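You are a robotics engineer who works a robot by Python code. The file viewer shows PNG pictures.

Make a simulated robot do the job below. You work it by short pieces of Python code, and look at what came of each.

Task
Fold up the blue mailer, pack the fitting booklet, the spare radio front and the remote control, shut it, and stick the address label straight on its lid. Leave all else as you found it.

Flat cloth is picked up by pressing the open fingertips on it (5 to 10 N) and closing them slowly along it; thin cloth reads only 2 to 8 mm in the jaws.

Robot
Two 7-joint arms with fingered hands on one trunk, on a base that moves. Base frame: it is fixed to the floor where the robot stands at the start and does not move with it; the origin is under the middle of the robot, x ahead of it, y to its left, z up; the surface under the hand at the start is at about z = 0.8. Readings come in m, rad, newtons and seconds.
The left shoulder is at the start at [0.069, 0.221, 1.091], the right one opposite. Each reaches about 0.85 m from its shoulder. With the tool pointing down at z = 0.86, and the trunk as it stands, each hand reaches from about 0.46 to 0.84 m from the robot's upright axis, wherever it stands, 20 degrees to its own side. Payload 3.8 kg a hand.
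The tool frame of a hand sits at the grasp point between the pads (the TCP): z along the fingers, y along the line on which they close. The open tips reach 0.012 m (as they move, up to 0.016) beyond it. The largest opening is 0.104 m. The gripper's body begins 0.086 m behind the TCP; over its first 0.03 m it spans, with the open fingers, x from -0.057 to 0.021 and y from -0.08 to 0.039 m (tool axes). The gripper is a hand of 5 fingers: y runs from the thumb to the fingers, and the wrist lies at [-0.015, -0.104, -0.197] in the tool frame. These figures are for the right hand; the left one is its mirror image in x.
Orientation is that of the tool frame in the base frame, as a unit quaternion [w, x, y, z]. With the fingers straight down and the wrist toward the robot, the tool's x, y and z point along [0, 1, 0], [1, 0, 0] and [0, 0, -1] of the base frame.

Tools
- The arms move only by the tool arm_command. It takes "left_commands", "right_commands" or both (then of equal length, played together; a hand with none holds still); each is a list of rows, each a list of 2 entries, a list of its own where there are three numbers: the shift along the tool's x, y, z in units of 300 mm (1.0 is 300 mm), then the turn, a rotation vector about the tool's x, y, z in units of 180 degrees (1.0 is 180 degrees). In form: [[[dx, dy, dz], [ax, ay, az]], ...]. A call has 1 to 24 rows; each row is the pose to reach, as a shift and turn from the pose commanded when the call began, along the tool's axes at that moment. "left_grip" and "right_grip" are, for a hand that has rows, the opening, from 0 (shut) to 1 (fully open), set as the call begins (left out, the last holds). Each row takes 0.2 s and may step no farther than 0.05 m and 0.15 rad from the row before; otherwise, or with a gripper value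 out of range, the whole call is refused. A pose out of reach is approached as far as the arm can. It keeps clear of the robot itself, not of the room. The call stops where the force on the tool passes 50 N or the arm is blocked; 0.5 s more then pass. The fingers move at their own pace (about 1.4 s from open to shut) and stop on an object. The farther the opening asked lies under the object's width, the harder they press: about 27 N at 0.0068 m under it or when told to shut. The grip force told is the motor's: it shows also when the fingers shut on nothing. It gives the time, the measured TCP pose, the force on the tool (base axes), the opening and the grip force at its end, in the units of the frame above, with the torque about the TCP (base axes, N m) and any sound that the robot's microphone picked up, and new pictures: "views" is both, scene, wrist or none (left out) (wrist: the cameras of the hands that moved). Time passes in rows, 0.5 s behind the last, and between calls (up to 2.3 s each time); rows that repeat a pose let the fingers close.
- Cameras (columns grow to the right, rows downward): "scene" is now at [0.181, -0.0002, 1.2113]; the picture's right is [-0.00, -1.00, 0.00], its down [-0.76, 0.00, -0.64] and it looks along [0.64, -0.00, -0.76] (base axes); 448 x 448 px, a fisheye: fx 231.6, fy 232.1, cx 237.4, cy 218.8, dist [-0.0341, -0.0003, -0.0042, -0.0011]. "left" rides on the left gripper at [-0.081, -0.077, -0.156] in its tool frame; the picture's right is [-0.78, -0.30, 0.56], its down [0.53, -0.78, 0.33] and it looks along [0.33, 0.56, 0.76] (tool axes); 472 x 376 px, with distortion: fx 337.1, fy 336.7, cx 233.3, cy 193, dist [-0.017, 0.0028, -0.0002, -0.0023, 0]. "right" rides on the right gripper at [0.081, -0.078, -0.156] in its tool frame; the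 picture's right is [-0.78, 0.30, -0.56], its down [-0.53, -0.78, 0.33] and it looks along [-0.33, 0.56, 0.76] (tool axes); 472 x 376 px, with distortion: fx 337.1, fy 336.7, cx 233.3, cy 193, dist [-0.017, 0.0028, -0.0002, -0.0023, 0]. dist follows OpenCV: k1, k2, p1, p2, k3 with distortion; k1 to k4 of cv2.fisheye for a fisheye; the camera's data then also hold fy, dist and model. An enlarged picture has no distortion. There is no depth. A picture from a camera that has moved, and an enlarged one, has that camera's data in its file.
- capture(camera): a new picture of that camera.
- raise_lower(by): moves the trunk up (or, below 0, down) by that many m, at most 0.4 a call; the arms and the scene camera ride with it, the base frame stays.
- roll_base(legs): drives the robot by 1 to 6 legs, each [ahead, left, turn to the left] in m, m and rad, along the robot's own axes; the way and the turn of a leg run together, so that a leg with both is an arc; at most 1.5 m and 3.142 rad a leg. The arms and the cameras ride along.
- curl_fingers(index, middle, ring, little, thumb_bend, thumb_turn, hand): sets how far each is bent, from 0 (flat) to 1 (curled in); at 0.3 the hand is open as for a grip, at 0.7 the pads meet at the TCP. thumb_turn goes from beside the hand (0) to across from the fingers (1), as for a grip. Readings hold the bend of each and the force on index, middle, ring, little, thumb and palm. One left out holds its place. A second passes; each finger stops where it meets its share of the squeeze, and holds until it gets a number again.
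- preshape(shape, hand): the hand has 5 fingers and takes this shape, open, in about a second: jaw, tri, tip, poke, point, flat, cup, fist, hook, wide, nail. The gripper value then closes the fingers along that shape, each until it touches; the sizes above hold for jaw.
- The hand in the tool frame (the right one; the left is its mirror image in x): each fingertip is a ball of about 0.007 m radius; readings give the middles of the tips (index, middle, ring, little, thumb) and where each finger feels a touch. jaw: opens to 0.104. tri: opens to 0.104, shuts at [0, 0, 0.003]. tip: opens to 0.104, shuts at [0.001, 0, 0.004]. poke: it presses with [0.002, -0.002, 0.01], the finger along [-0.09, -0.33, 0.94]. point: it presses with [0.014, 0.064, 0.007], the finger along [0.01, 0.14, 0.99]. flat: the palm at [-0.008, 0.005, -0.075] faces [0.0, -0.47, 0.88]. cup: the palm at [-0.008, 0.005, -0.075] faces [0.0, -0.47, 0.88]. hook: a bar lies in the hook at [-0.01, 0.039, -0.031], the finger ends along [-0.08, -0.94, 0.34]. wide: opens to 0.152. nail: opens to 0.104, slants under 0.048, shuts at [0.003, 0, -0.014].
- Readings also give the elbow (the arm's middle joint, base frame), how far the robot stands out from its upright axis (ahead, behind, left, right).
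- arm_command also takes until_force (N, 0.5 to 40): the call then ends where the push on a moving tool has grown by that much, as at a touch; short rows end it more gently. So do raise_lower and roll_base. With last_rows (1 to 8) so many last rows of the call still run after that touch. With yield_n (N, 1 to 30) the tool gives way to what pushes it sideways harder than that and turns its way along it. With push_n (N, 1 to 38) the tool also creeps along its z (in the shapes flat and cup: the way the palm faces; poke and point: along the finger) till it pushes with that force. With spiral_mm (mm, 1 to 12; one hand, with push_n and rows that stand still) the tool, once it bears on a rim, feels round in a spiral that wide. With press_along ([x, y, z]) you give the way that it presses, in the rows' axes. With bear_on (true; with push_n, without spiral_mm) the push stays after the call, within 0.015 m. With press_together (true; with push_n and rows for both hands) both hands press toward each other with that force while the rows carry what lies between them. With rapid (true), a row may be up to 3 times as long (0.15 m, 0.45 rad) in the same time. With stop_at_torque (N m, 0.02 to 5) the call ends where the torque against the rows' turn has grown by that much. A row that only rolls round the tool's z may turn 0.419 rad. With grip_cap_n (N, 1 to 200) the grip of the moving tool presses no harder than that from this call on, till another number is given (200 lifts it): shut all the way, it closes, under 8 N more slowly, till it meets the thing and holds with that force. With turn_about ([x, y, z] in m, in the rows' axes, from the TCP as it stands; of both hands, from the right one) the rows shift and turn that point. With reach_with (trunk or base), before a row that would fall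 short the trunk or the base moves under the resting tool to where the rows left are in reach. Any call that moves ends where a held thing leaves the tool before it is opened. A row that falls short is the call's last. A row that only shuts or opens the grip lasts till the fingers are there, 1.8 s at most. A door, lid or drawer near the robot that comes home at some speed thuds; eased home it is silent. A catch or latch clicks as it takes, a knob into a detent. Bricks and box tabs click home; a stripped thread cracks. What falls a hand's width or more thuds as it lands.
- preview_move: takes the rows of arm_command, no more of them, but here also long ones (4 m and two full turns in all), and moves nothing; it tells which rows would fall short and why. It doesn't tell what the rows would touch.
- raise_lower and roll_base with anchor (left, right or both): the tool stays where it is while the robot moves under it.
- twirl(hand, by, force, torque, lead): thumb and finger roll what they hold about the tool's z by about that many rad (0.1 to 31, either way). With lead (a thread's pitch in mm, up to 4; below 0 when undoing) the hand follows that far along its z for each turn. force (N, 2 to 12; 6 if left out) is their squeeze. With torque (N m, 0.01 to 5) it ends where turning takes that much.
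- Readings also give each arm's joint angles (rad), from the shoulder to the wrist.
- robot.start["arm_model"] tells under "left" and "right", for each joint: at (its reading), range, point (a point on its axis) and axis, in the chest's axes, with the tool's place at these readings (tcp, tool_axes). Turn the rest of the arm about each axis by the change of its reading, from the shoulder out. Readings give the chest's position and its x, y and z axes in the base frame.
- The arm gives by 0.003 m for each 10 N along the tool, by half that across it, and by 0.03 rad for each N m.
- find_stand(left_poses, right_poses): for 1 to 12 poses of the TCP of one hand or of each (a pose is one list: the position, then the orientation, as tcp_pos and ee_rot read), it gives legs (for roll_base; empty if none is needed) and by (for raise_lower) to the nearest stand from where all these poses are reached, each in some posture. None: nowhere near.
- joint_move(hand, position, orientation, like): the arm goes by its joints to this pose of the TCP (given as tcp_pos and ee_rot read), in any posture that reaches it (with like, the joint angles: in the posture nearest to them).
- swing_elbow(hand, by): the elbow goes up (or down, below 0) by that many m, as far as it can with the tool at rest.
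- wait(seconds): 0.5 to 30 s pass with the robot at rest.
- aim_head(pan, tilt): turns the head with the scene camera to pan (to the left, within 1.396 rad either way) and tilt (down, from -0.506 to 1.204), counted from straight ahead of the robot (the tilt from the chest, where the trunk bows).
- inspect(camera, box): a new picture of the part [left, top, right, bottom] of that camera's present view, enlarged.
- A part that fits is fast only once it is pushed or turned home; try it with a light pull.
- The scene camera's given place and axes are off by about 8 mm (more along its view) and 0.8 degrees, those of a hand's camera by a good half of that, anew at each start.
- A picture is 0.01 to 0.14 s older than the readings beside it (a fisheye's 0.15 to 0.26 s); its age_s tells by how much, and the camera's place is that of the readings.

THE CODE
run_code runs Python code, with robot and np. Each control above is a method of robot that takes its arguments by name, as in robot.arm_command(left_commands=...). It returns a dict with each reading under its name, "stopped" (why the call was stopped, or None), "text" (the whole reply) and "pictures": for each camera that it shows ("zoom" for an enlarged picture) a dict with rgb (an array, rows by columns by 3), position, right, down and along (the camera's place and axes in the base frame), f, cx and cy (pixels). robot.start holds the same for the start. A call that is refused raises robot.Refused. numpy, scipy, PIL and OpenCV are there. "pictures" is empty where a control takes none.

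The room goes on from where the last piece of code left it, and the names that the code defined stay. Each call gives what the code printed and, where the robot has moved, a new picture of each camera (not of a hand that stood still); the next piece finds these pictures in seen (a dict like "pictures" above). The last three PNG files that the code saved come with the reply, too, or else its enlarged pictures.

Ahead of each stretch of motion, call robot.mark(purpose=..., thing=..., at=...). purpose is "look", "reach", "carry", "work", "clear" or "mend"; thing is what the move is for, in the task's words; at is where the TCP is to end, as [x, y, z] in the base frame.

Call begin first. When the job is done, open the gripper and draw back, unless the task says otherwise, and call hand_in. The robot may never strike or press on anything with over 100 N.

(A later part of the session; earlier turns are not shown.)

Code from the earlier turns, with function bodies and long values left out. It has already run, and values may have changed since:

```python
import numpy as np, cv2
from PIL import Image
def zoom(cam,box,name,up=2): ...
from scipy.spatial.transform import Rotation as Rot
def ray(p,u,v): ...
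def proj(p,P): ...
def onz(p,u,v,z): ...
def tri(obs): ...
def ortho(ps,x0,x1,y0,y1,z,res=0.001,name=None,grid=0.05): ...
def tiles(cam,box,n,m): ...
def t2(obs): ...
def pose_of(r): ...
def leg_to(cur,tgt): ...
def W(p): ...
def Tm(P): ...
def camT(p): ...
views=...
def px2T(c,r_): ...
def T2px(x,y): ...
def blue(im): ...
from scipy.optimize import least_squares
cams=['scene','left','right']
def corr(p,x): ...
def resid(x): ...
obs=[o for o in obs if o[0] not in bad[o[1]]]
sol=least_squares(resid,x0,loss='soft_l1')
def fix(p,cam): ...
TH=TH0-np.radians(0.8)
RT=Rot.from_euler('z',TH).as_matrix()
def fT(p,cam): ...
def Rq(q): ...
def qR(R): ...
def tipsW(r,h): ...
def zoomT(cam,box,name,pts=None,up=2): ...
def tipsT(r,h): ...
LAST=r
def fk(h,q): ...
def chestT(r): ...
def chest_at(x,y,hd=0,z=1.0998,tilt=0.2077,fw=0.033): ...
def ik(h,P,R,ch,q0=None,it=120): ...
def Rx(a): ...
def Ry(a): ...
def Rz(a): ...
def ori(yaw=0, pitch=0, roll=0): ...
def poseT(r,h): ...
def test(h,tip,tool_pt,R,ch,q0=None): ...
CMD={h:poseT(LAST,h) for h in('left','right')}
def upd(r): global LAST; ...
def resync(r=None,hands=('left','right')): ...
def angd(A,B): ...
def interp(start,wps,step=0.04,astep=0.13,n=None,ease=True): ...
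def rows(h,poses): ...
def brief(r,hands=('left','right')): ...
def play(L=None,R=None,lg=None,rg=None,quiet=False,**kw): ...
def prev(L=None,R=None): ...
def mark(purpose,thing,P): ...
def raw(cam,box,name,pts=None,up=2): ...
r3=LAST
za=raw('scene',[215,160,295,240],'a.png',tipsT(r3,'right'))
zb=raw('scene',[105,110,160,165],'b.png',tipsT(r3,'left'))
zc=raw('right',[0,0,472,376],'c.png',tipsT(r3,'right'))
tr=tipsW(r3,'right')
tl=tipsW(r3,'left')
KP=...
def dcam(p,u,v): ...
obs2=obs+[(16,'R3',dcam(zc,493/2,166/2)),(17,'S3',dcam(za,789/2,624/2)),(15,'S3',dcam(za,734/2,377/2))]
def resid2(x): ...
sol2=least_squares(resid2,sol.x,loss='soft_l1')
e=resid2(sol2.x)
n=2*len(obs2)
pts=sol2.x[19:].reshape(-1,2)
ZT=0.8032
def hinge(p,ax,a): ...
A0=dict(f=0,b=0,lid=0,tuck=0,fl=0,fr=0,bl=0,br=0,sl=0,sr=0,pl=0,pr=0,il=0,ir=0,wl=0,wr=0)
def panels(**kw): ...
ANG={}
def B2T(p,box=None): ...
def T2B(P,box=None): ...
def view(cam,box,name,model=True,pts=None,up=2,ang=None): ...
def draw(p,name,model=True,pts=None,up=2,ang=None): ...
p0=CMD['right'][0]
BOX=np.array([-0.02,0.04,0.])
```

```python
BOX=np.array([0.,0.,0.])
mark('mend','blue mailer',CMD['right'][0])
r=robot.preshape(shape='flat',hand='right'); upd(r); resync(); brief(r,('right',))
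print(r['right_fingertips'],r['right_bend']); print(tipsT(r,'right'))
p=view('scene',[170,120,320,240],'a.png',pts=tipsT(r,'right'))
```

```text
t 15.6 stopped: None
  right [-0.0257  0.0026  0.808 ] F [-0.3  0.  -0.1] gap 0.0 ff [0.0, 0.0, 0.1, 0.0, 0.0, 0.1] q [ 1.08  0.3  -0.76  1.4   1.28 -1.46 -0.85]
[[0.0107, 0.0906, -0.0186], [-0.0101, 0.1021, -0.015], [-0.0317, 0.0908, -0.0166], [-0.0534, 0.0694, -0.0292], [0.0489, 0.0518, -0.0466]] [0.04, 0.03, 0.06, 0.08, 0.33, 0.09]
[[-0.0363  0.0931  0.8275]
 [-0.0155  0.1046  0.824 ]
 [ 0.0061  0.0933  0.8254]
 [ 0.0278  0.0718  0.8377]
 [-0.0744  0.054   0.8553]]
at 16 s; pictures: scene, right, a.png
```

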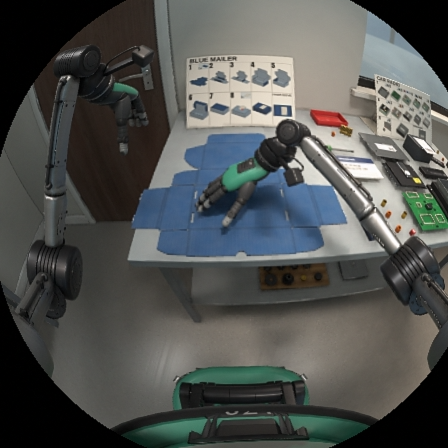

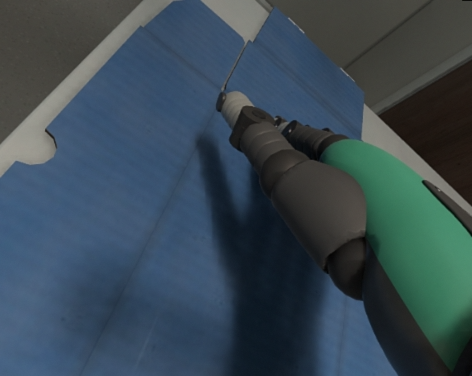

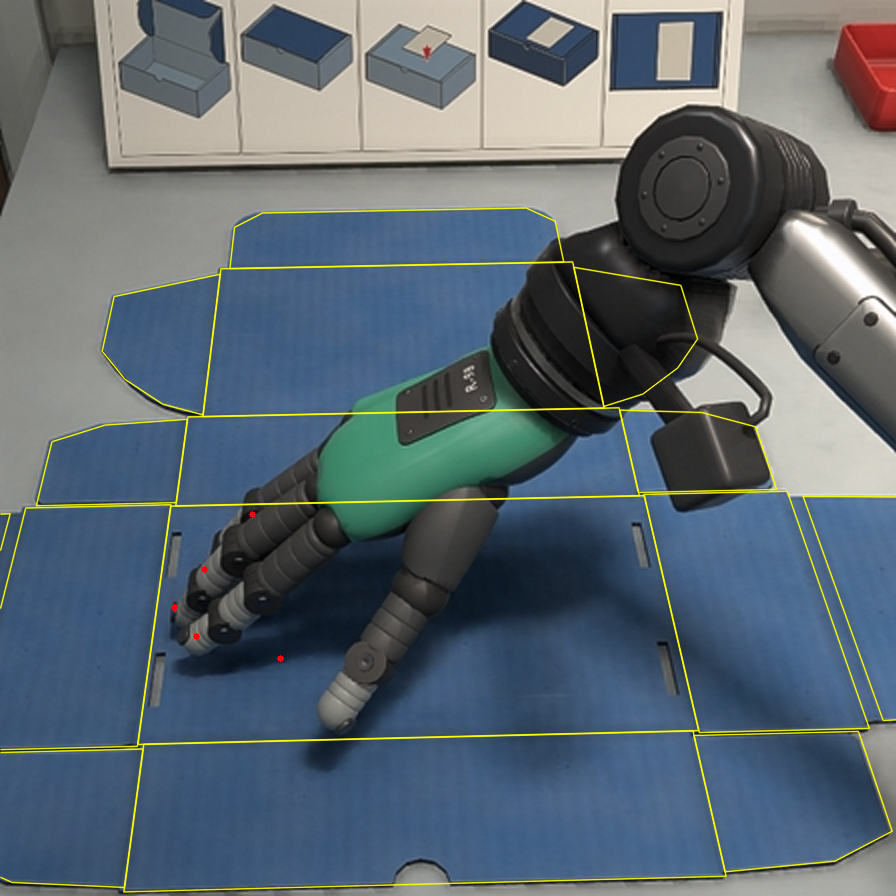

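```python
Pth,e_=tri([(p,340/2,708/2),(fT(seen['right'],'right'),234,103)])
pp,RR=poseT(LAST,'right'); print(Pth,e_,RR.T@(Pth-pp))
FL={'right':np.array(LAST['right_fingertips'])}
def at_tip(tip,tool_pt,R): return (np.array(tip,float)-R@np.array(tool_pt),R)
Rh=ori(90,11,-2.5)
print((FL['right']@Rh.T))
Rh=ori(90,11,2.5)
print((FL['right']@Rh.T))
```

```text
[-0.0901  0.0343  0.8595] [0.0115, 0.0115] [ 0.0646  0.0322 -0.0509]
[[-0.0122  0.0854  0.035 ]
 [ 0.0086  0.0974  0.0346]
 [ 0.0302  0.086   0.035 ]
 [ 0.0515  0.0626  0.0442]
 [-0.0513  0.042   0.0534]]
[[-0.0091  0.0854  0.036 ]
 [ 0.0116  0.0974  0.0337]
 [ 0.0331  0.086   0.0322]
 [ 0.0552  0.0626  0.0395]
 [-0.0464  0.042   0.0577]]
at 16 s; pictures: none, as the robot has not moved
```

```python
Rh=ori(90,11,-2.5)
tipR=np.array([0.012,-0.01,ZT+0.007])
mark('work','blue mailer',at_tip(tipR+[-0.02,0.04,0],FL['right'][1],Rh)[0])
path=interp(CMD['right'],[at_tip(tipR+[0,0,0.02],FL['right'][1],Rh),at_tip(tipR+[0,0.001,0.004],FL['right'][1],Rh)],step=0.03)
r=play(R=path); print(r['right_fingertips'],r['right_bend'])
r=play(R=[CMD['right']]*5,push_n=8); print(tipsT(r,'right'))
t0=tipsT(r,'right')[1]
p0=CMD['right'][0]
r=play(R=interp(CMD['right'],[(p0+[-0.02,0.04,0],Rh)],step=0.008),push_n=8,bear_on=True)
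print(tipsT(r,'right'))
BOX=np.r_[(tipsT(r,'right')[1]-t0)[:2],0]
p=view('scene',[110,110,370,290],'a.png')
```

```text
t 17.1 stopped: None
  right [ 0.0017 -0.1075  0.7813] F [ 0.1 -0.2 -0.5] gap 0.0 ff [0.0, 0.0, 0.0, 0.1, 0.0, 0.0] q [ 0.96  0.47 -0.56  1.28  1.49 -1.45 -1.24]
   ["right joints allow a turn about the tool's z of: [2.793, -1.745]"]
[[0.0121, 0.098, -0.0266], [-0.011, 0.106, -0.0198], [-0.0331, 0.0969, -0.0245], [-0.0553, 0.0744, -0.0338], [0.0411, 0.0572, -0.0476]] [0.0, 0.0, 0.0, 0.01, 0.32, 0.0]
  off target right [-0.0007 -0.0058 -0.0137] 0.004
t 18.6 stopped: None
  right [ 0.0027 -0.1121  0.7659] F [-0.3  0.3  2.1] gap 0.0 ff [0.7, 1.4, 0.1, 0.1, 0.0, 0.0] q [ 0.94  0.46 -0.56  1.25  1.49 -1.44 -1.28]
   ["right joints allow a turn about the tool's z of: [3.142, -1.745]", 'right_touch: [[0.0121, 0.0949, -0.0194], [-0.0094, 0.1075, -0.0157], -, -, -]']
[[-0.0107 -0.0225  0.8079]
 [ 0.0128 -0.0107  0.8086]
 [ 0.0343 -0.0218  0.8098]
 [ 0.0552 -0.0467  0.8141]
 [-0.0406 -0.0649  0.8217]]
  off target right [ 0.002  -0.0046 -0.0044] 0.039
t 20.5 stopped: None
  right [-0.0153 -0.0768  0.7615] F [ 1.4 -5.6 11.3] gap 0.0 ff [3.0, 7.3, 1.3, 0.1, 0.0, 0.0] q [ 0.87  0.44 -0.56  1.35  1.47 -1.37 -1.22]
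   ["right joints allow a turn about the tool's z of: [2.967, -1.92]", 'right_touch: [[0.0122, 0.0965, -0.0205], [-0.0097, 0.1074, -0.0169], [-0.0314, 0.0959, -0.0182], -, -]']
[[-0.027   0.0117  0.8092]
 [-0.0048  0.023   0.808 ]
 [ 0.0165  0.0129  0.808 ]
 [ 0.0368 -0.0124  0.8133]
 [-0.0586 -0.0314  0.8189]]
at 21 s; pictures: scene, right, a.png
```

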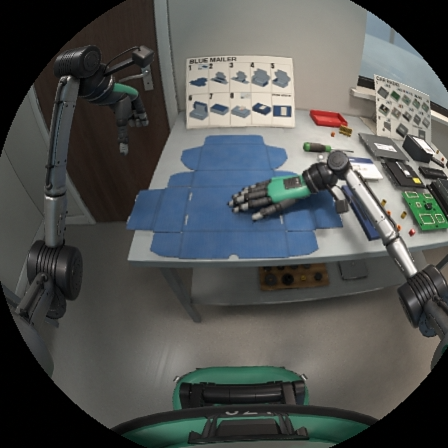

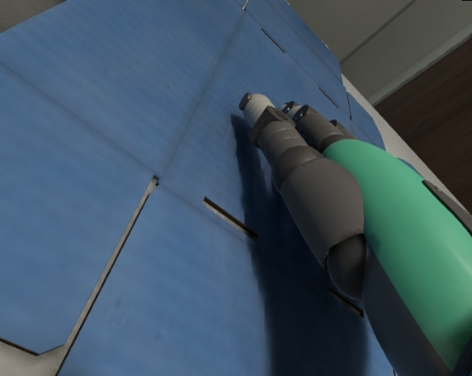

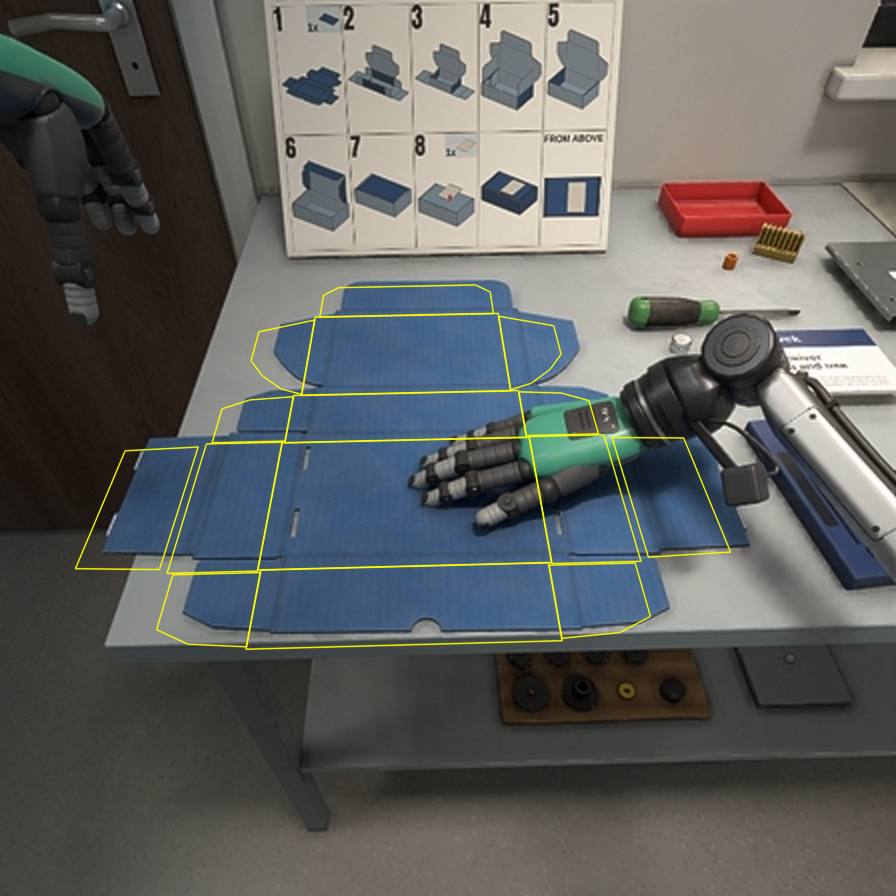

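```python
FL={'right':np.array([[0.0121,0.098,-0.0266],[-0.011,0.106,-0.0198],[-0.0331,0.0969,-0.0245],[-0.0553,0.0744,-0.0338],[0.0411,0.0572,-0.0476]])}
FL['left']=FL['right']*[-1,1,1]
def bluemask(im):
    f=im.astype(np.float32); b=(f[...,2]-f[...,0])/(f.sum(-1)+20)
    return np.clip((b-0.05)/0.08,0,1)
def render(p,box,ang,shape):
    m=np.zeros(shape,np.uint8)
    for n,poly in panels(**ang).items():
        uv=(proj(p,B2T(poly,box))*16).astype(np.int32); cv2.fillPoly(m,[uv],255,cv2.LINE_AA,4)
    for s in(1,-1):
        uv=(proj(p,B2T(np.array([[-.0715,s*.19,0],[-.0715,s*.197,0],[.0715,s*.197,0],[.0715,s*.19,0]]),box))*16).astype(np.int32)
        if ang.get('s'+('l' if s>0 else 'r'),0)<5: cv2.fillPoly(m,[uv],255,cv2.LINE_AA,4)
    return m.astype(np.float32)/255
from scipy.optimize import minimize
def fitbox(p,keys=(),pose=True,ang=None):
    ang=dict(ANG if ang is None else ang)
    m=bluemask(p['rgb']); g=p['rgb'].astype(np.float32).mean(-1)
    def cost(x,sig):
        b=x[:3]*[.001,.001,.3]+BOX if pose else BOX
        a=dict(ang)
        for i,k in enumerate(keys): a[k]=ang.get(k,0)+x[3+i]
        rr=cv2.GaussianBlur(render(p,b,a,m.shape),(0,0),sig)
        return float((wgt*(rr-mb)**2).sum())
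    x=np.zeros(3+len(keys))
    wgt=np.where((m<0.3)&(g<70),0.1,1.0)
    for sig in(4,1.2):
        mb=cv2.GaussianBlur(m,(0,0),sig)
        x=minimize(cost,x,args=(sig,),method='Nelder-Mead',options=dict(initial_simplex=np.vstack([x,x+np.eye(len(x))*sig*2]),xatol=0.1,fatol=0.05,maxfev=900)).x
    for i,k in enumerate(keys): ang[k]=round(ang.get(k,0)+x[3+i],1)
    return (x[:3]*[.001,.001,.3]+BOX if pose else BOX),ang
b1,_=fitbox(p); print(b1); BOX=b1
t0=tipsT(LAST,'right')[1]
p0=CMD['right'][0]
mark('work','blue mailer',p0+[-0.025,0.035,0])
r=play(R=[(p0,Rh)]*2+interp((p0,Rh),[(p0+[-0.025,0.035,0],Rh)],step=0.008),push_n=14,bear_on=True)
d=(tipsT(r,'right')[1]-t0); print('finger moved',d)
BOX=b1+np.r_[d[:2],0]
p=view('scene',[90,110,370,300],'a.png')
BOX,_=fitbox(p); print(BOX,BOX-b1); draw(p,'a.png')
```

```text
[-0.0066  0.0145 -0.8693]
  off target right [ 0.0022 -0.0016  0.0012] 0.04
t 22.8 stopped: None
  right [-0.0381 -0.0433  0.7627] F [ 5.1 -6.3 22. ] gap 0.0 ff [6.7, 13.9, 0.8, 0.1, 0.1, 0.1] q [ 0.82  0.43 -0.59  1.47  1.42 -1.33 -1.12]
   ["right joints allow a turn about the tool's z of: [2.967, -2.094]", 'right_touch: [[0.0124, 0.0952, -0.0196], [-0.0115, 0.1054, -0.0176], [-0.0319, 0.0959, -0.0181], -, -]']
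finger moved [-0.0224  0.033  -0.    ]
[-0.0184  0.0294 -1.7191] [-0.0118  0.0148 -0.8499]
at 23 s; pictures: scene, right, a.png
```

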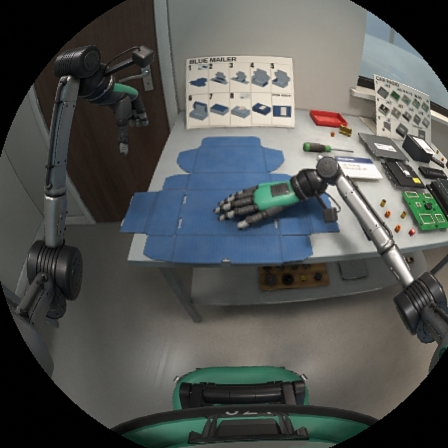

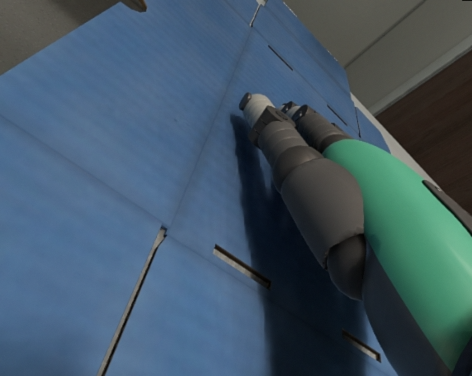

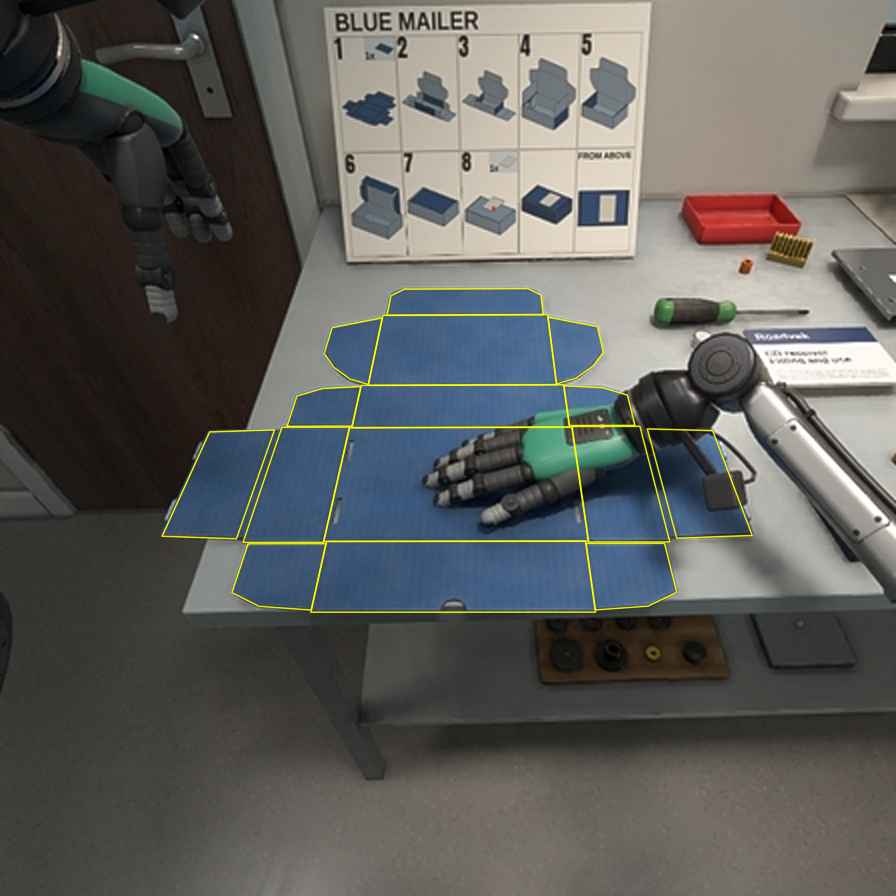

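```python
Rp=ori(-50,86)
Pp=B2T([-0.005,0.249,-0.0015])
zdir=Rp[:,2]
pathL=interp(CMD['left'],[(np.array([-0.04,0.33,0.92]),ori(-28,48)),(Pp-zdir*0.06+[0,0.005,0],Rp),(Pp,Rp)])
Rh=ori(90,12,-2.5)
hold=B2T([0.003,-0.025,0.007])
pR=at_tip(hold+[0,0,0.015],FL['right'][1],Rh)
pathR=interp(CMD['right'],[(CMD['right'][0]+[0,0,0.012],Rh),pR],step=0.015)
print(len(pathL),len(pathR)); prev(L=pathL)
q=None;ch=chestT(LAST);q=LAST['left_joint angles']
for P,R_ in pathL:
    q,e_,pts_=ik('left',P,R_,ch,q)
print(q,e_,pts_[3],pts_[5])
```

```text
17 5
every row is in reach
left fingertips at the last pose, as now bent (base frame): [[0.649, 0.81, 0.859], [0.665, 0.816, 0.86], [0.679, 0.827, 0.861], [0.685, 0.851, 0.86], [0.651, 0.821, 0.742]]
[ 0.4805  0.114   0.5922  1.029   2.0967 -1.6014 -1.8497] 4.195121686899127e-05 [-0.3979  0.2783  0.8211] [-0.1356  0.4443  0.7113]
at 23 s; pictures: scene
```

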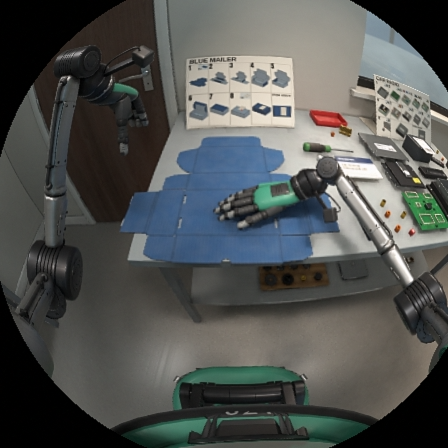

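```python
mark('reach','blue mailer',Pp)
r=play(L=pathL,R=pathR,lg=0.5)
print(tipsT(r,'left')); print(T2B(tipsT(r,'right')))
p=view('scene',[60,130,260,300],'a.png',pts=tipsT(r,'left'))
draw(fT(robot.capture(camera='left')['pictures']['left'],'left'),'b.png',pts=tipsT(r,'left'))
```

```text
off target right [-0.0025  0.0032 -0.0085] 0.076
t 26.7 stopped: None
  left [-0.0157  0.2781  0.8016] F [ 0.2 -0.  -0.1] gap 0.0512 ff [0.0, 0.0, 0.0, 0.0, 0.1, 0.1] q [ 0.45  0.15  0.52  1.04  2.18 -1.57 -1.87]
  right [-0.0278 -0.0921  0.7749] F [ 0.4 -0.5  0.5] gap 0.0 ff [0.0, 1.8, 0.0, 0.0, 0.0, 0.1] q [ 0.89  0.5  -0.58  1.44  1.44 -1.44 -1.14]
   ["left joints allow a turn about the tool's z of: [1.396, -1.396]", "right joints allow a turn about the tool's z of: [2.967, -2.094]", 'right_touch: [-, [-0.0115, 0.1045, -0.0142], -, -, -]']
[[-0.0163  0.2697  0.8347]
 [-0.0032  0.28    0.8337]
 [ 0.0065  0.2934  0.835 ]
 [ 0.012   0.3131  0.8389]
 [-0.0148  0.2774  0.7676]]
[[-0.0238 -0.0305  0.0086]
 [-0.0015 -0.0199  0.0053]
 [ 0.0216 -0.0269  0.0098]
 [ 0.0424 -0.0514  0.0162]
 [-0.0514 -0.0737  0.025 ]]
at 27 s; pictures: scene, right, left, a.png, b.png
```

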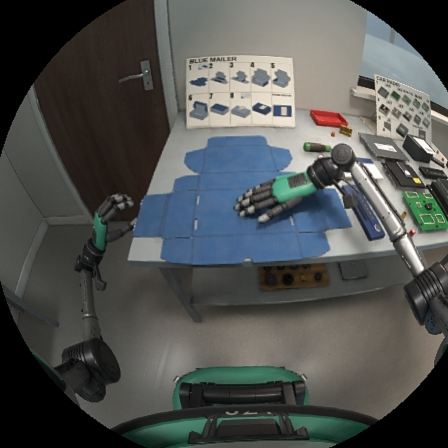

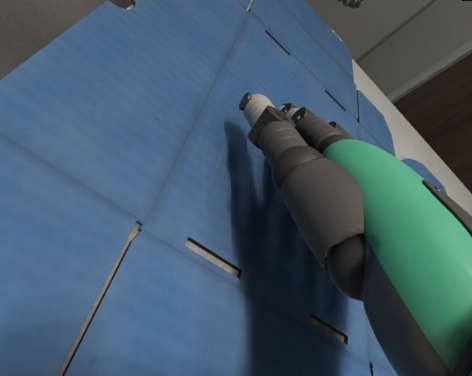

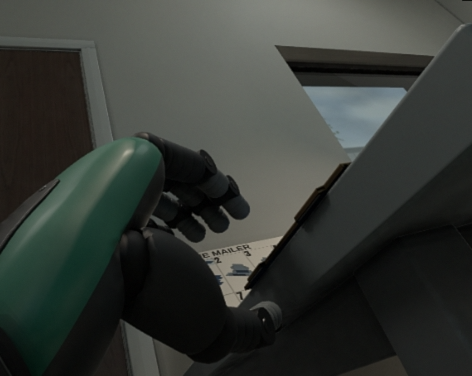

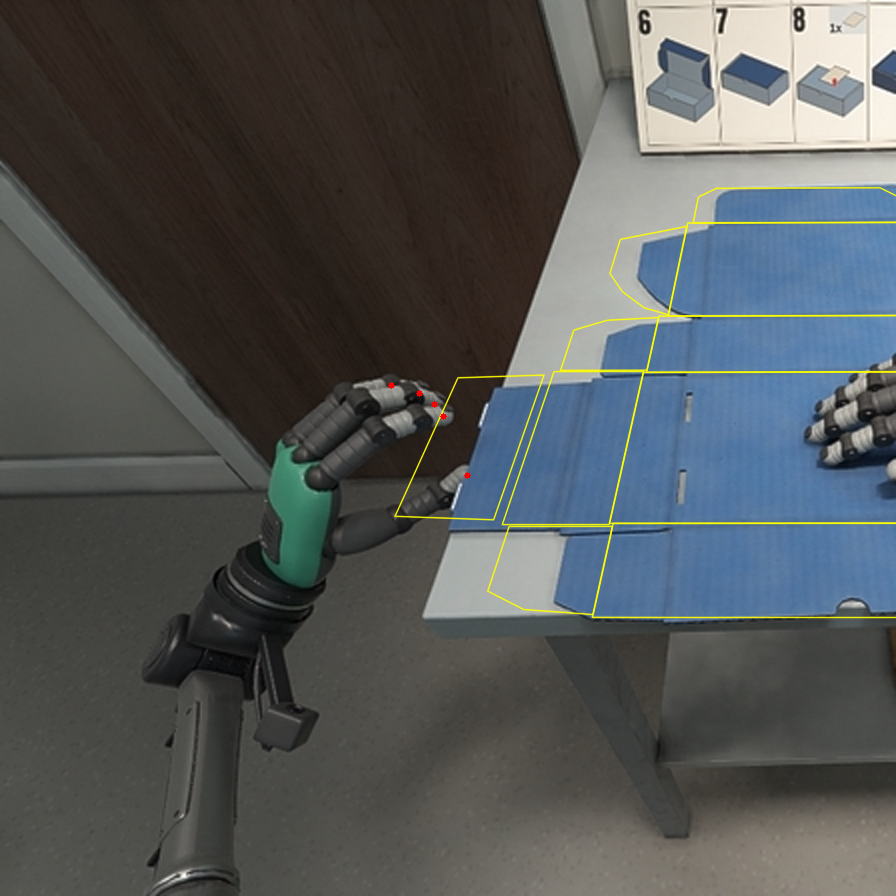

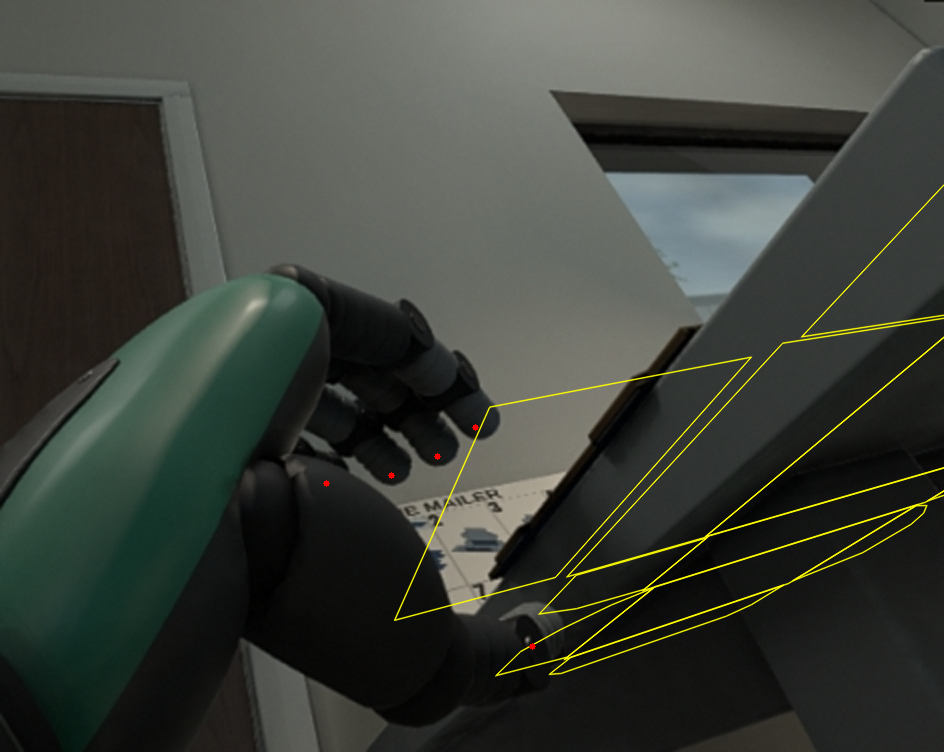

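```python
def cmd_est(r,h):
    p,R=poseT(r,h); F=RT.T@np.array(r.get(h+'_mean force',r[h+'_ft_force']) if False else r[h+'_ft_force']); tq=RT.T@np.array(r[h+'_torque'])
    if np.linalg.norm(F)<1.2 and np.linalg.norm(tq)<0.1: return p,R
    Ft=R.T@F
    return p-R@(Ft*[0.00015,0.00015,0.0003]), Rot.from_rotvec(-0.03*tq).as_matrix()@R
def play(L=None,R=None,lg=None,rg=None,quiet=False,**kw):
    P={'left':L,'right':R}; P={h:list(v) for h,v in P.items() if v}
    n=max(len(v) for v in P.values())
    for h in P: P[h]+= [P[h][-1]]*(n-len(P[h]))
    nc=int(np.ceil(n/24)); sz=int(np.ceil(n/nc))
    for c in range(nc):
        a={}
        for h in P: a[h+'_commands']=rows(h,P[h][c*sz:(c+1)*sz])
        if c==0:
            if lg is not None: a['left_grip']=lg
            if rg is not None: a['right_grip']=rg
        r=robot.arm_command(**a,**kw); upd(r)
        for h in P:
            tgt=P[h][min(n,(c+1)*sz)-1]; m=cmd_est(r,h)
            dp=np.linalg.norm(m[0]-tgt[0]); da=angd(m[1],tgt[1])
            if r['stopped'] or 'yield_n' in kw or ((dp>0.003 or da>0.025) and 'push_n' not in kw and c==nc-1):
                print('  off target',h,np.round(m[0]-tgt[0],4),round(da,3)); CMD[h]=m
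            elif 'push_n' in kw: CMD[h]=(m[0],tgt[1])
            else: CMD[h]=tgt
        if r['stopped']: break
    if not quiet: brief(r,tuple(P))
    return r
def sync(r):
    upd(r)
    for h in('left','right'): CMD[h]=cmd_est(r,h)
sync(LAST)
BOX=BOX+[0,-0.04,0]
p=view('scene',[90,110,370,300],'a.png'); BOX,_=fitbox(p); print(BOX); b1=BOX.copy()
t0=tipsT(LAST,'right')[1]; print(t0, LAST['right_torque'])
Rh=ori(90,11,-2.5)
a0=at_tip(t0+[0,0,-0.003],FL['right'][1],Rh)
dv=np.array([0.0,0.045,0])
mark('mend','blue mailer',a0[0]+dv)
r=play(R=interp(CMD['right'],[a0,(a0[0]+dv,Rh)],step=0.008,astep=0.04))
d=(tipsT(r,'right')[1]-t0); print('finger moved',d)
BOX=b1+np.r_[d[:2]*.7,0]
p=view('scene',[90,110,370,300],'a.png')
BOX,_=fitbox(p); print(BOX,BOX-b1); draw(p,'a.png',pts=tipsT(r,'left'))
```

```text
[-0.0178 -0.0065  1.3129]
[-0.0205  0.0095  0.8085] [0.18, -0.06, -0.09]
t 28.9 stopped: None
  right [-0.0296 -0.0467  0.7654] F [ 0.5 -2.1  4.6] gap 0.0 ff [0.5, 4.6, 0.0, 0.0, 0.1, 0.1] q [ 0.86  0.42 -0.59  1.43  1.42 -1.36 -1.12]
   ["right joints allow a turn about the tool's z of: [2.793, -2.094]", 'right_touch: [[0.0114, 0.0954, -0.019], [-0.0099, 0.1057, -0.0159], -, -, -]']
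finger moved [-0.0001  0.0438 -0.0007]
[-0.019   0.0163 -0.1414] [-0.0012  0.0228 -1.4543]
at 29 s; pictures: scene, right, a.png
```

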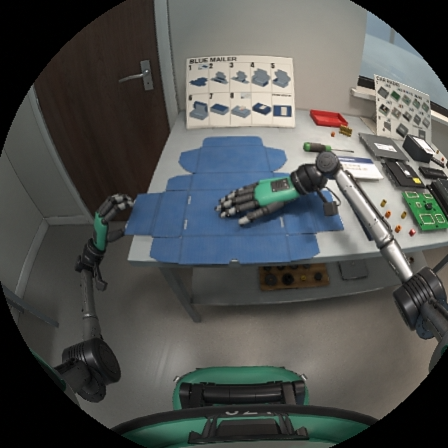

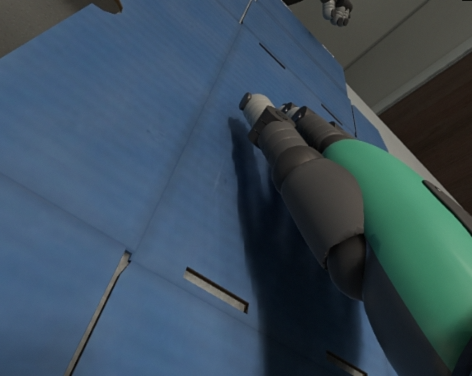

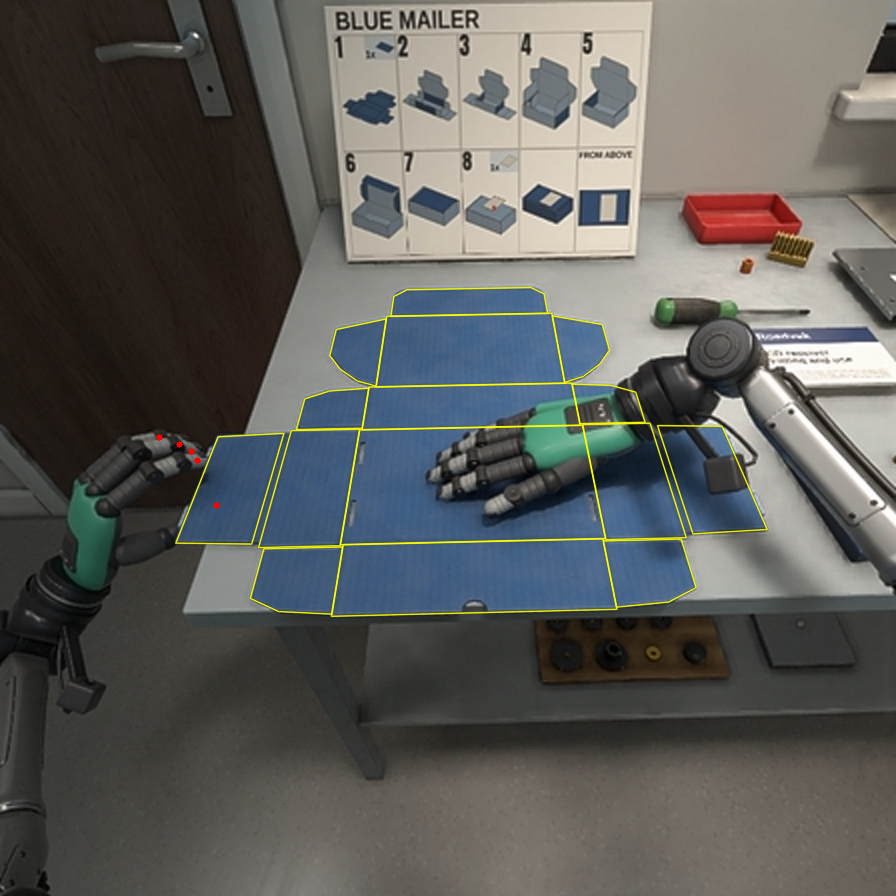

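```python
Rp=ori(-58,87)
Pp=np.array([-0.02,0.2665,0.8017])
mark('reach','blue mailer',Pp)
hold=B2T([0.003,-0.025,0.007])
pathR=interp(CMD['right'],[(CMD['right'][0]+[0,0,0.02],Rh)],n=3)
pathR+=interp(pathR[-1],[at_tip(hold+[0,0,0.016],FL['right'][1],ori(90,12,-2.5))],n=3)
r=play(L=interp(CMD['left'],[(Pp,Rp)],n=4),R=pathR,lg=0.2)
r=play(L=[CMD['left']],lg=0.0,grip_cap_n=12)
print(tipsT(r,'left'), r['left_gripper_force'])
p=view('scene',[90,110,370,300],'a.png'); BOX,_=fitbox(p); print(BOX); draw(p,'a.png',pts=tipsT(r,'left'))
```

```text
t 30.5 stopped: None
  left [-0.0204  0.2672  0.8012] F [-0.   0.8  1.1] gap 0.0203 ff [0.0, 0.0, 0.0, 0.1, 0.8, 0.1] q [ 0.53  0.2   0.47  0.91  2.18 -1.68 -1.84]
  right [-0.0267 -0.1087  0.7833] F [1.6 0.  0.1] gap 0.0 ff [0.0, 0.0, 0.0, 0.0, 0.0, 0.1] q [ 0.86  0.52 -0.51  1.44  1.5  -1.45 -1.18]
   ["left joints allow a turn about the tool's z of: [1.047, -1.571]", "right joints allow a turn about the tool's z of: [2.967, -2.094]", 'left_touch: [-, -, -, -, [-0.003, -0.0208, 0.0123]]']
t 31.8 stopped: None
  left [-0.0205  0.2674  0.801 ] F [0.  1.8 0.5] gap 0.0 ff [3.1, 0.7, 1.8, 0.1, 4.9, 0.1] q [ 0.53  0.2   0.47  0.91  2.18 -1.68 -1.84]
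   ["left joints allow a turn about the tool's z of: [1.047, -1.571]", 'left_touch: [[-0.0062, 0.0018, 0.0048], [0.0115, 0.0007, 0.0045], [0.0277, 0.0016, 0.0022], -, [-0.0007, -0.0043, 0.0056]]']
[[-0.0227  0.2597  0.8076]
 [-0.0097  0.2691  0.8086]
 [ 0.0045  0.2811  0.808 ]
 [ 0.0098  0.2999  0.8058]
 [-0.0176  0.2655  0.7932]] 11.8
[-0.0185  0.0158 -0.051 ]
at 32 s; pictures: scene, right, left, a.png
```

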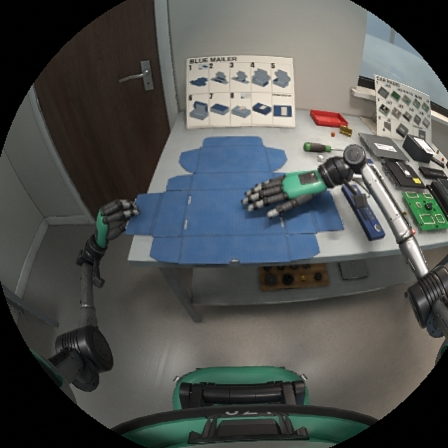

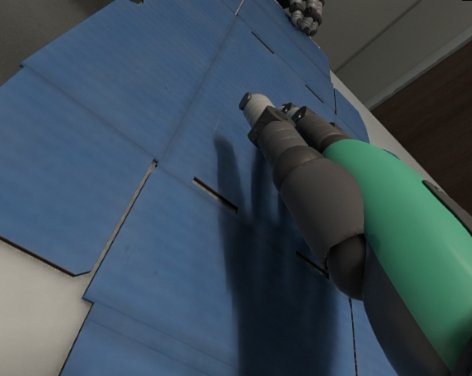

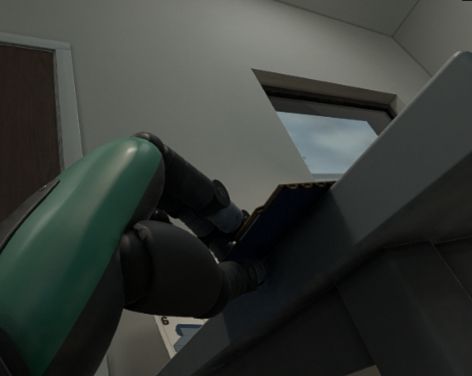

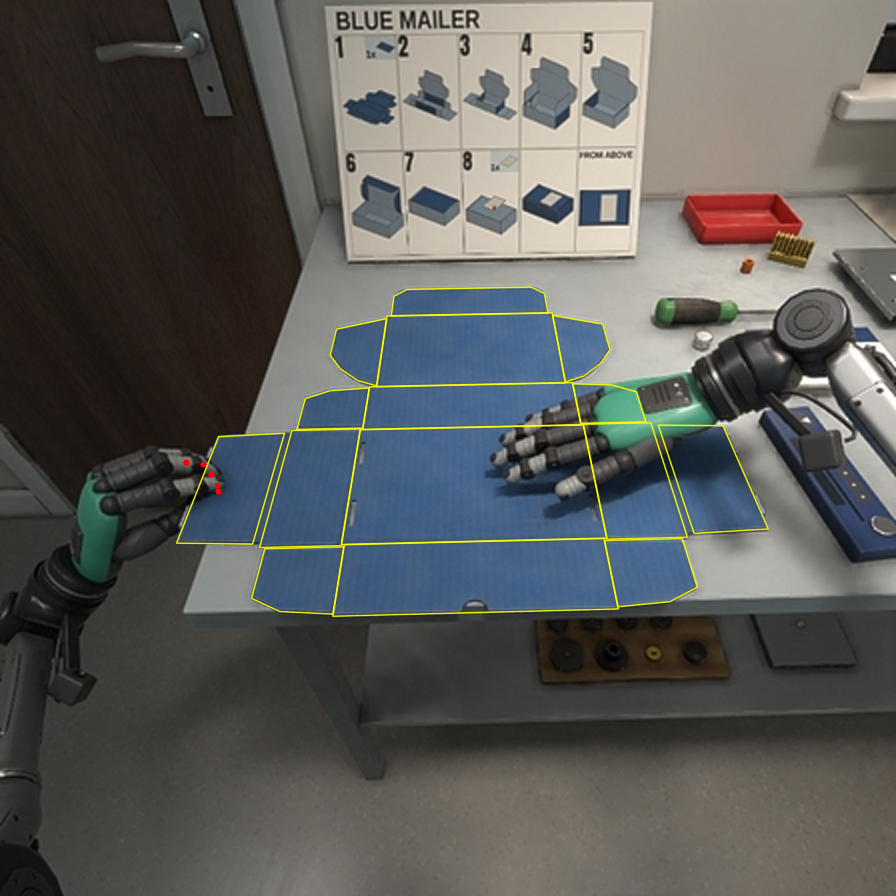

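```python
def baseT(r=None):
    x,y,h=pose_of(r or LAST); P=Tm([x,y,0]); return np.array([P[0],P[1],h-TH])
def drive(tgt,**kw):
    P=W([tgt[0],tgt[1],0]); lg=leg_to(pose_of(LAST),[P[0],P[1],tgt[2]+TH])
    r=robot.roll_base(legs=[lg],**kw); sync(r); print('base',baseT(),r['stopped']); return r
b0=baseT(); print(b0)
dv=np.array([-0.092,0.14,0]); pl0=poseT(LAST,'left')[0]
mark('carry','blue mailer',pl0+dv)
r=drive(b0+dv); brief(r)
BOX=BOX+np.r_[(poseT(r,'left')[0]-pl0)[:2],0]; print(BOX)
p=view('scene',[90,110,370,300],'a.png'); BOX,_=fitbox(p); print(BOX); draw(p,'a.png',pts=tipsT(r,'left'))
```

```text
[-0.5737  0.0122 -0.0142]
base [-0.6627  0.157  -0.0202] None
t 33.8 stopped: None
  left [-0.1128  0.4073  0.8018] F [-0.5 -1.3 -0.1] gap 0.0 ff [5.1, 1.7, 2.1, 0.1, 9.1, 0.0] q [ 0.53  0.2   0.47  0.91  2.18 -1.68 -1.84]
  right [-0.1179  0.0313  0.7848] F [ 0.1 -0.5  0.4] gap 0.0 ff [0.0, 0.1, 0.0, 0.1, 0.1, 0.0] q [ 0.86  0.52 -0.51  1.43  1.5  -1.45 -1.18]
   ['left_touch: [[-0.0066, 0.0016, 0.0052], [0.0109, 0.0011, 0.004], [0.0278, 0.0009, 0.0013], -, [0.0002, -0.0025, 0.0031]]']
[-0.1107  0.1557 -0.051 ]
[-0.0996  0.1549  2.2427]
at 34 s; pictures: scene, right, left, a.png
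```

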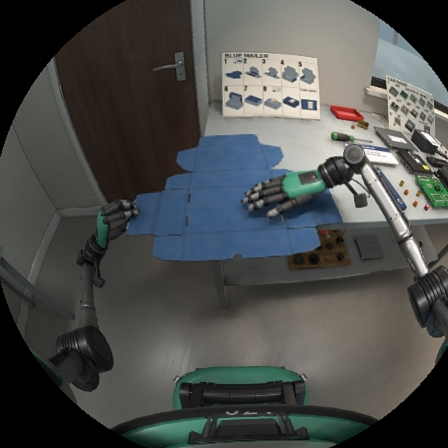

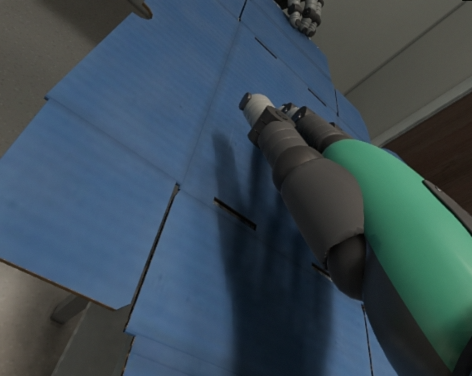

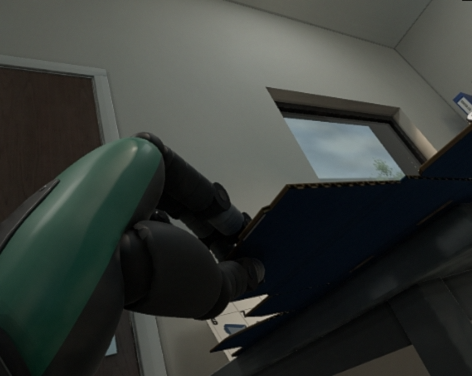

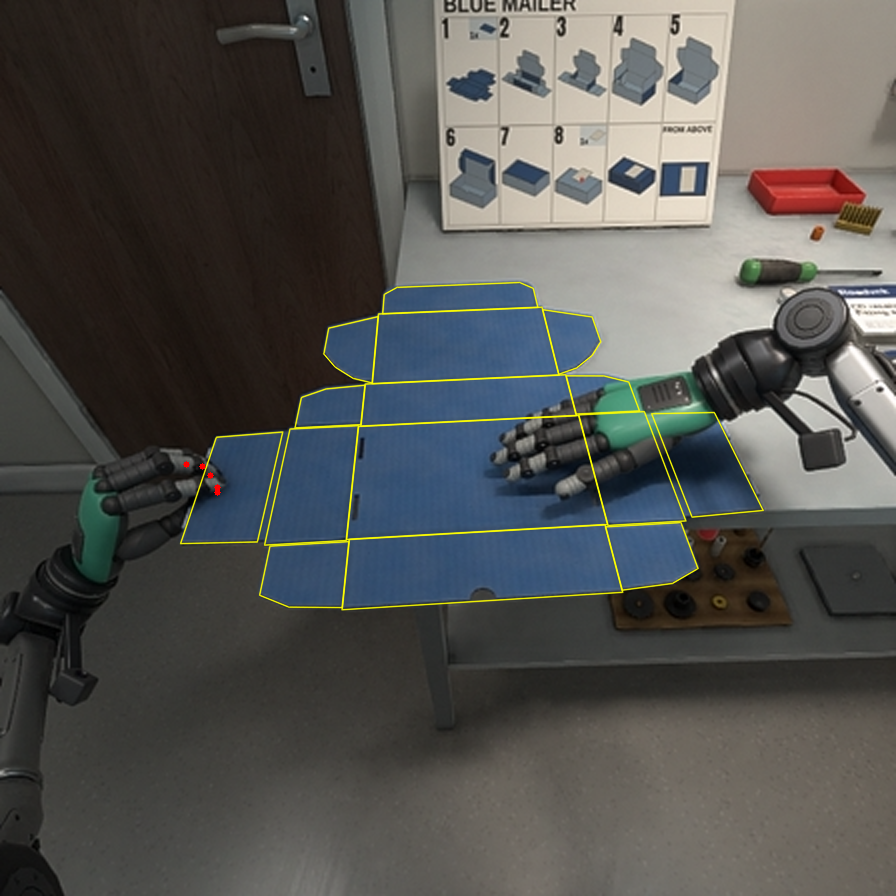

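```python
pl,Rl=CMD['left']
mark('carry','blue mailer',pl+[-0.011,0,0])
r=play(L=interp(CMD['left'],[(pl+[-0.011,0.002,0],Rz(-3)@Rl)],n=4))
BOX=BOX+[-0.018,0.002,-1.5]
p=view('scene',[90,110,370,300],'a.png'); BOX,_=fitbox(p); print(BOX)
Rh=ori(90+BOX[2],12,-2.5)
print(FL['right']@Rh.T)
hold=B2T([0.005,-0.025,0.0045])
a0=at_tip(hold,FL['right'][1],Rh)
mark('reach','blue mailer',a0[0])
r=play(R=interp(CMD['right'],[(a0[0]+[0,0,0.008],Rh),(a0[0]+[0,0,-0.005],Rh)],step=0.008))
print(T2B(tipsT(r,'right')))
p=view('scene',[90,110,370,300],'a.png'); BOX,_=fitbox(p); print(BOX); draw(p,'a.png',pts=tipsT(r,'left'))
```

```text
t 35.5 stopped: None
  left [-0.1223  0.4072  0.8018] F [ 0.5 -0.2 -0.4] gap 0.0 ff [4.8, 2.0, 1.8, 0.0, 8.8, 0.0] q [ 0.51  0.24  0.41  0.91  2.23 -1.71 -1.83]
   ["left joints allow a turn about the tool's z of: [1.047, -4.887]", 'left_touch: [[-0.0054, 0.0008, 0.0052], [0.0112, 0.0011, 0.0042], [0.0274, 0.0011, 0.0003], -, [0.001, -0.0018, 0.0028]]']
[-0.1074  0.1554  3.0016]
[[-0.0188  0.0895  0.0458]
 [ 0.004   0.0999  0.0418]
 [ 0.0264  0.0912  0.0455]
 [ 0.0496  0.0684  0.0509]
 [-0.046   0.0437  0.0566]]
t 37.0 stopped: None
  right [-0.1029  0.029   0.7629] F [-0.5 -1.8  4.6] gap 0.0 ff [1.3, 2.6, 0.1, 0.1, 0.0, 0.1] q [ 0.91  0.46 -0.53  1.26  1.51 -1.47 -1.33]
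   ["right joints allow a turn about the tool's z of: [3.142, -1.745]", 'left_touch: [[-0.0069, 0.0007, 0.0049], [0.0109, 0.0012, 0.0043], [0.0269, 0.0004, 0.0005], -, [0.0006, -0.0018, 0.003]]', 'right_touch: [[0.0121, 0.0962, -0.0203], [-0.0101, 0.1071, -0.0154], -, -, -]']
[[-0.0164 -0.037   0.0062]
 [ 0.0058 -0.0259  0.0044]
 [ 0.0277 -0.0353  0.0061]
 [ 0.0492 -0.0609  0.0104]
 [-0.0458 -0.0812  0.0169]]
[-0.1072  0.1558  3.0339]
at 37 s; pictures: scene, right, left, a.png
```

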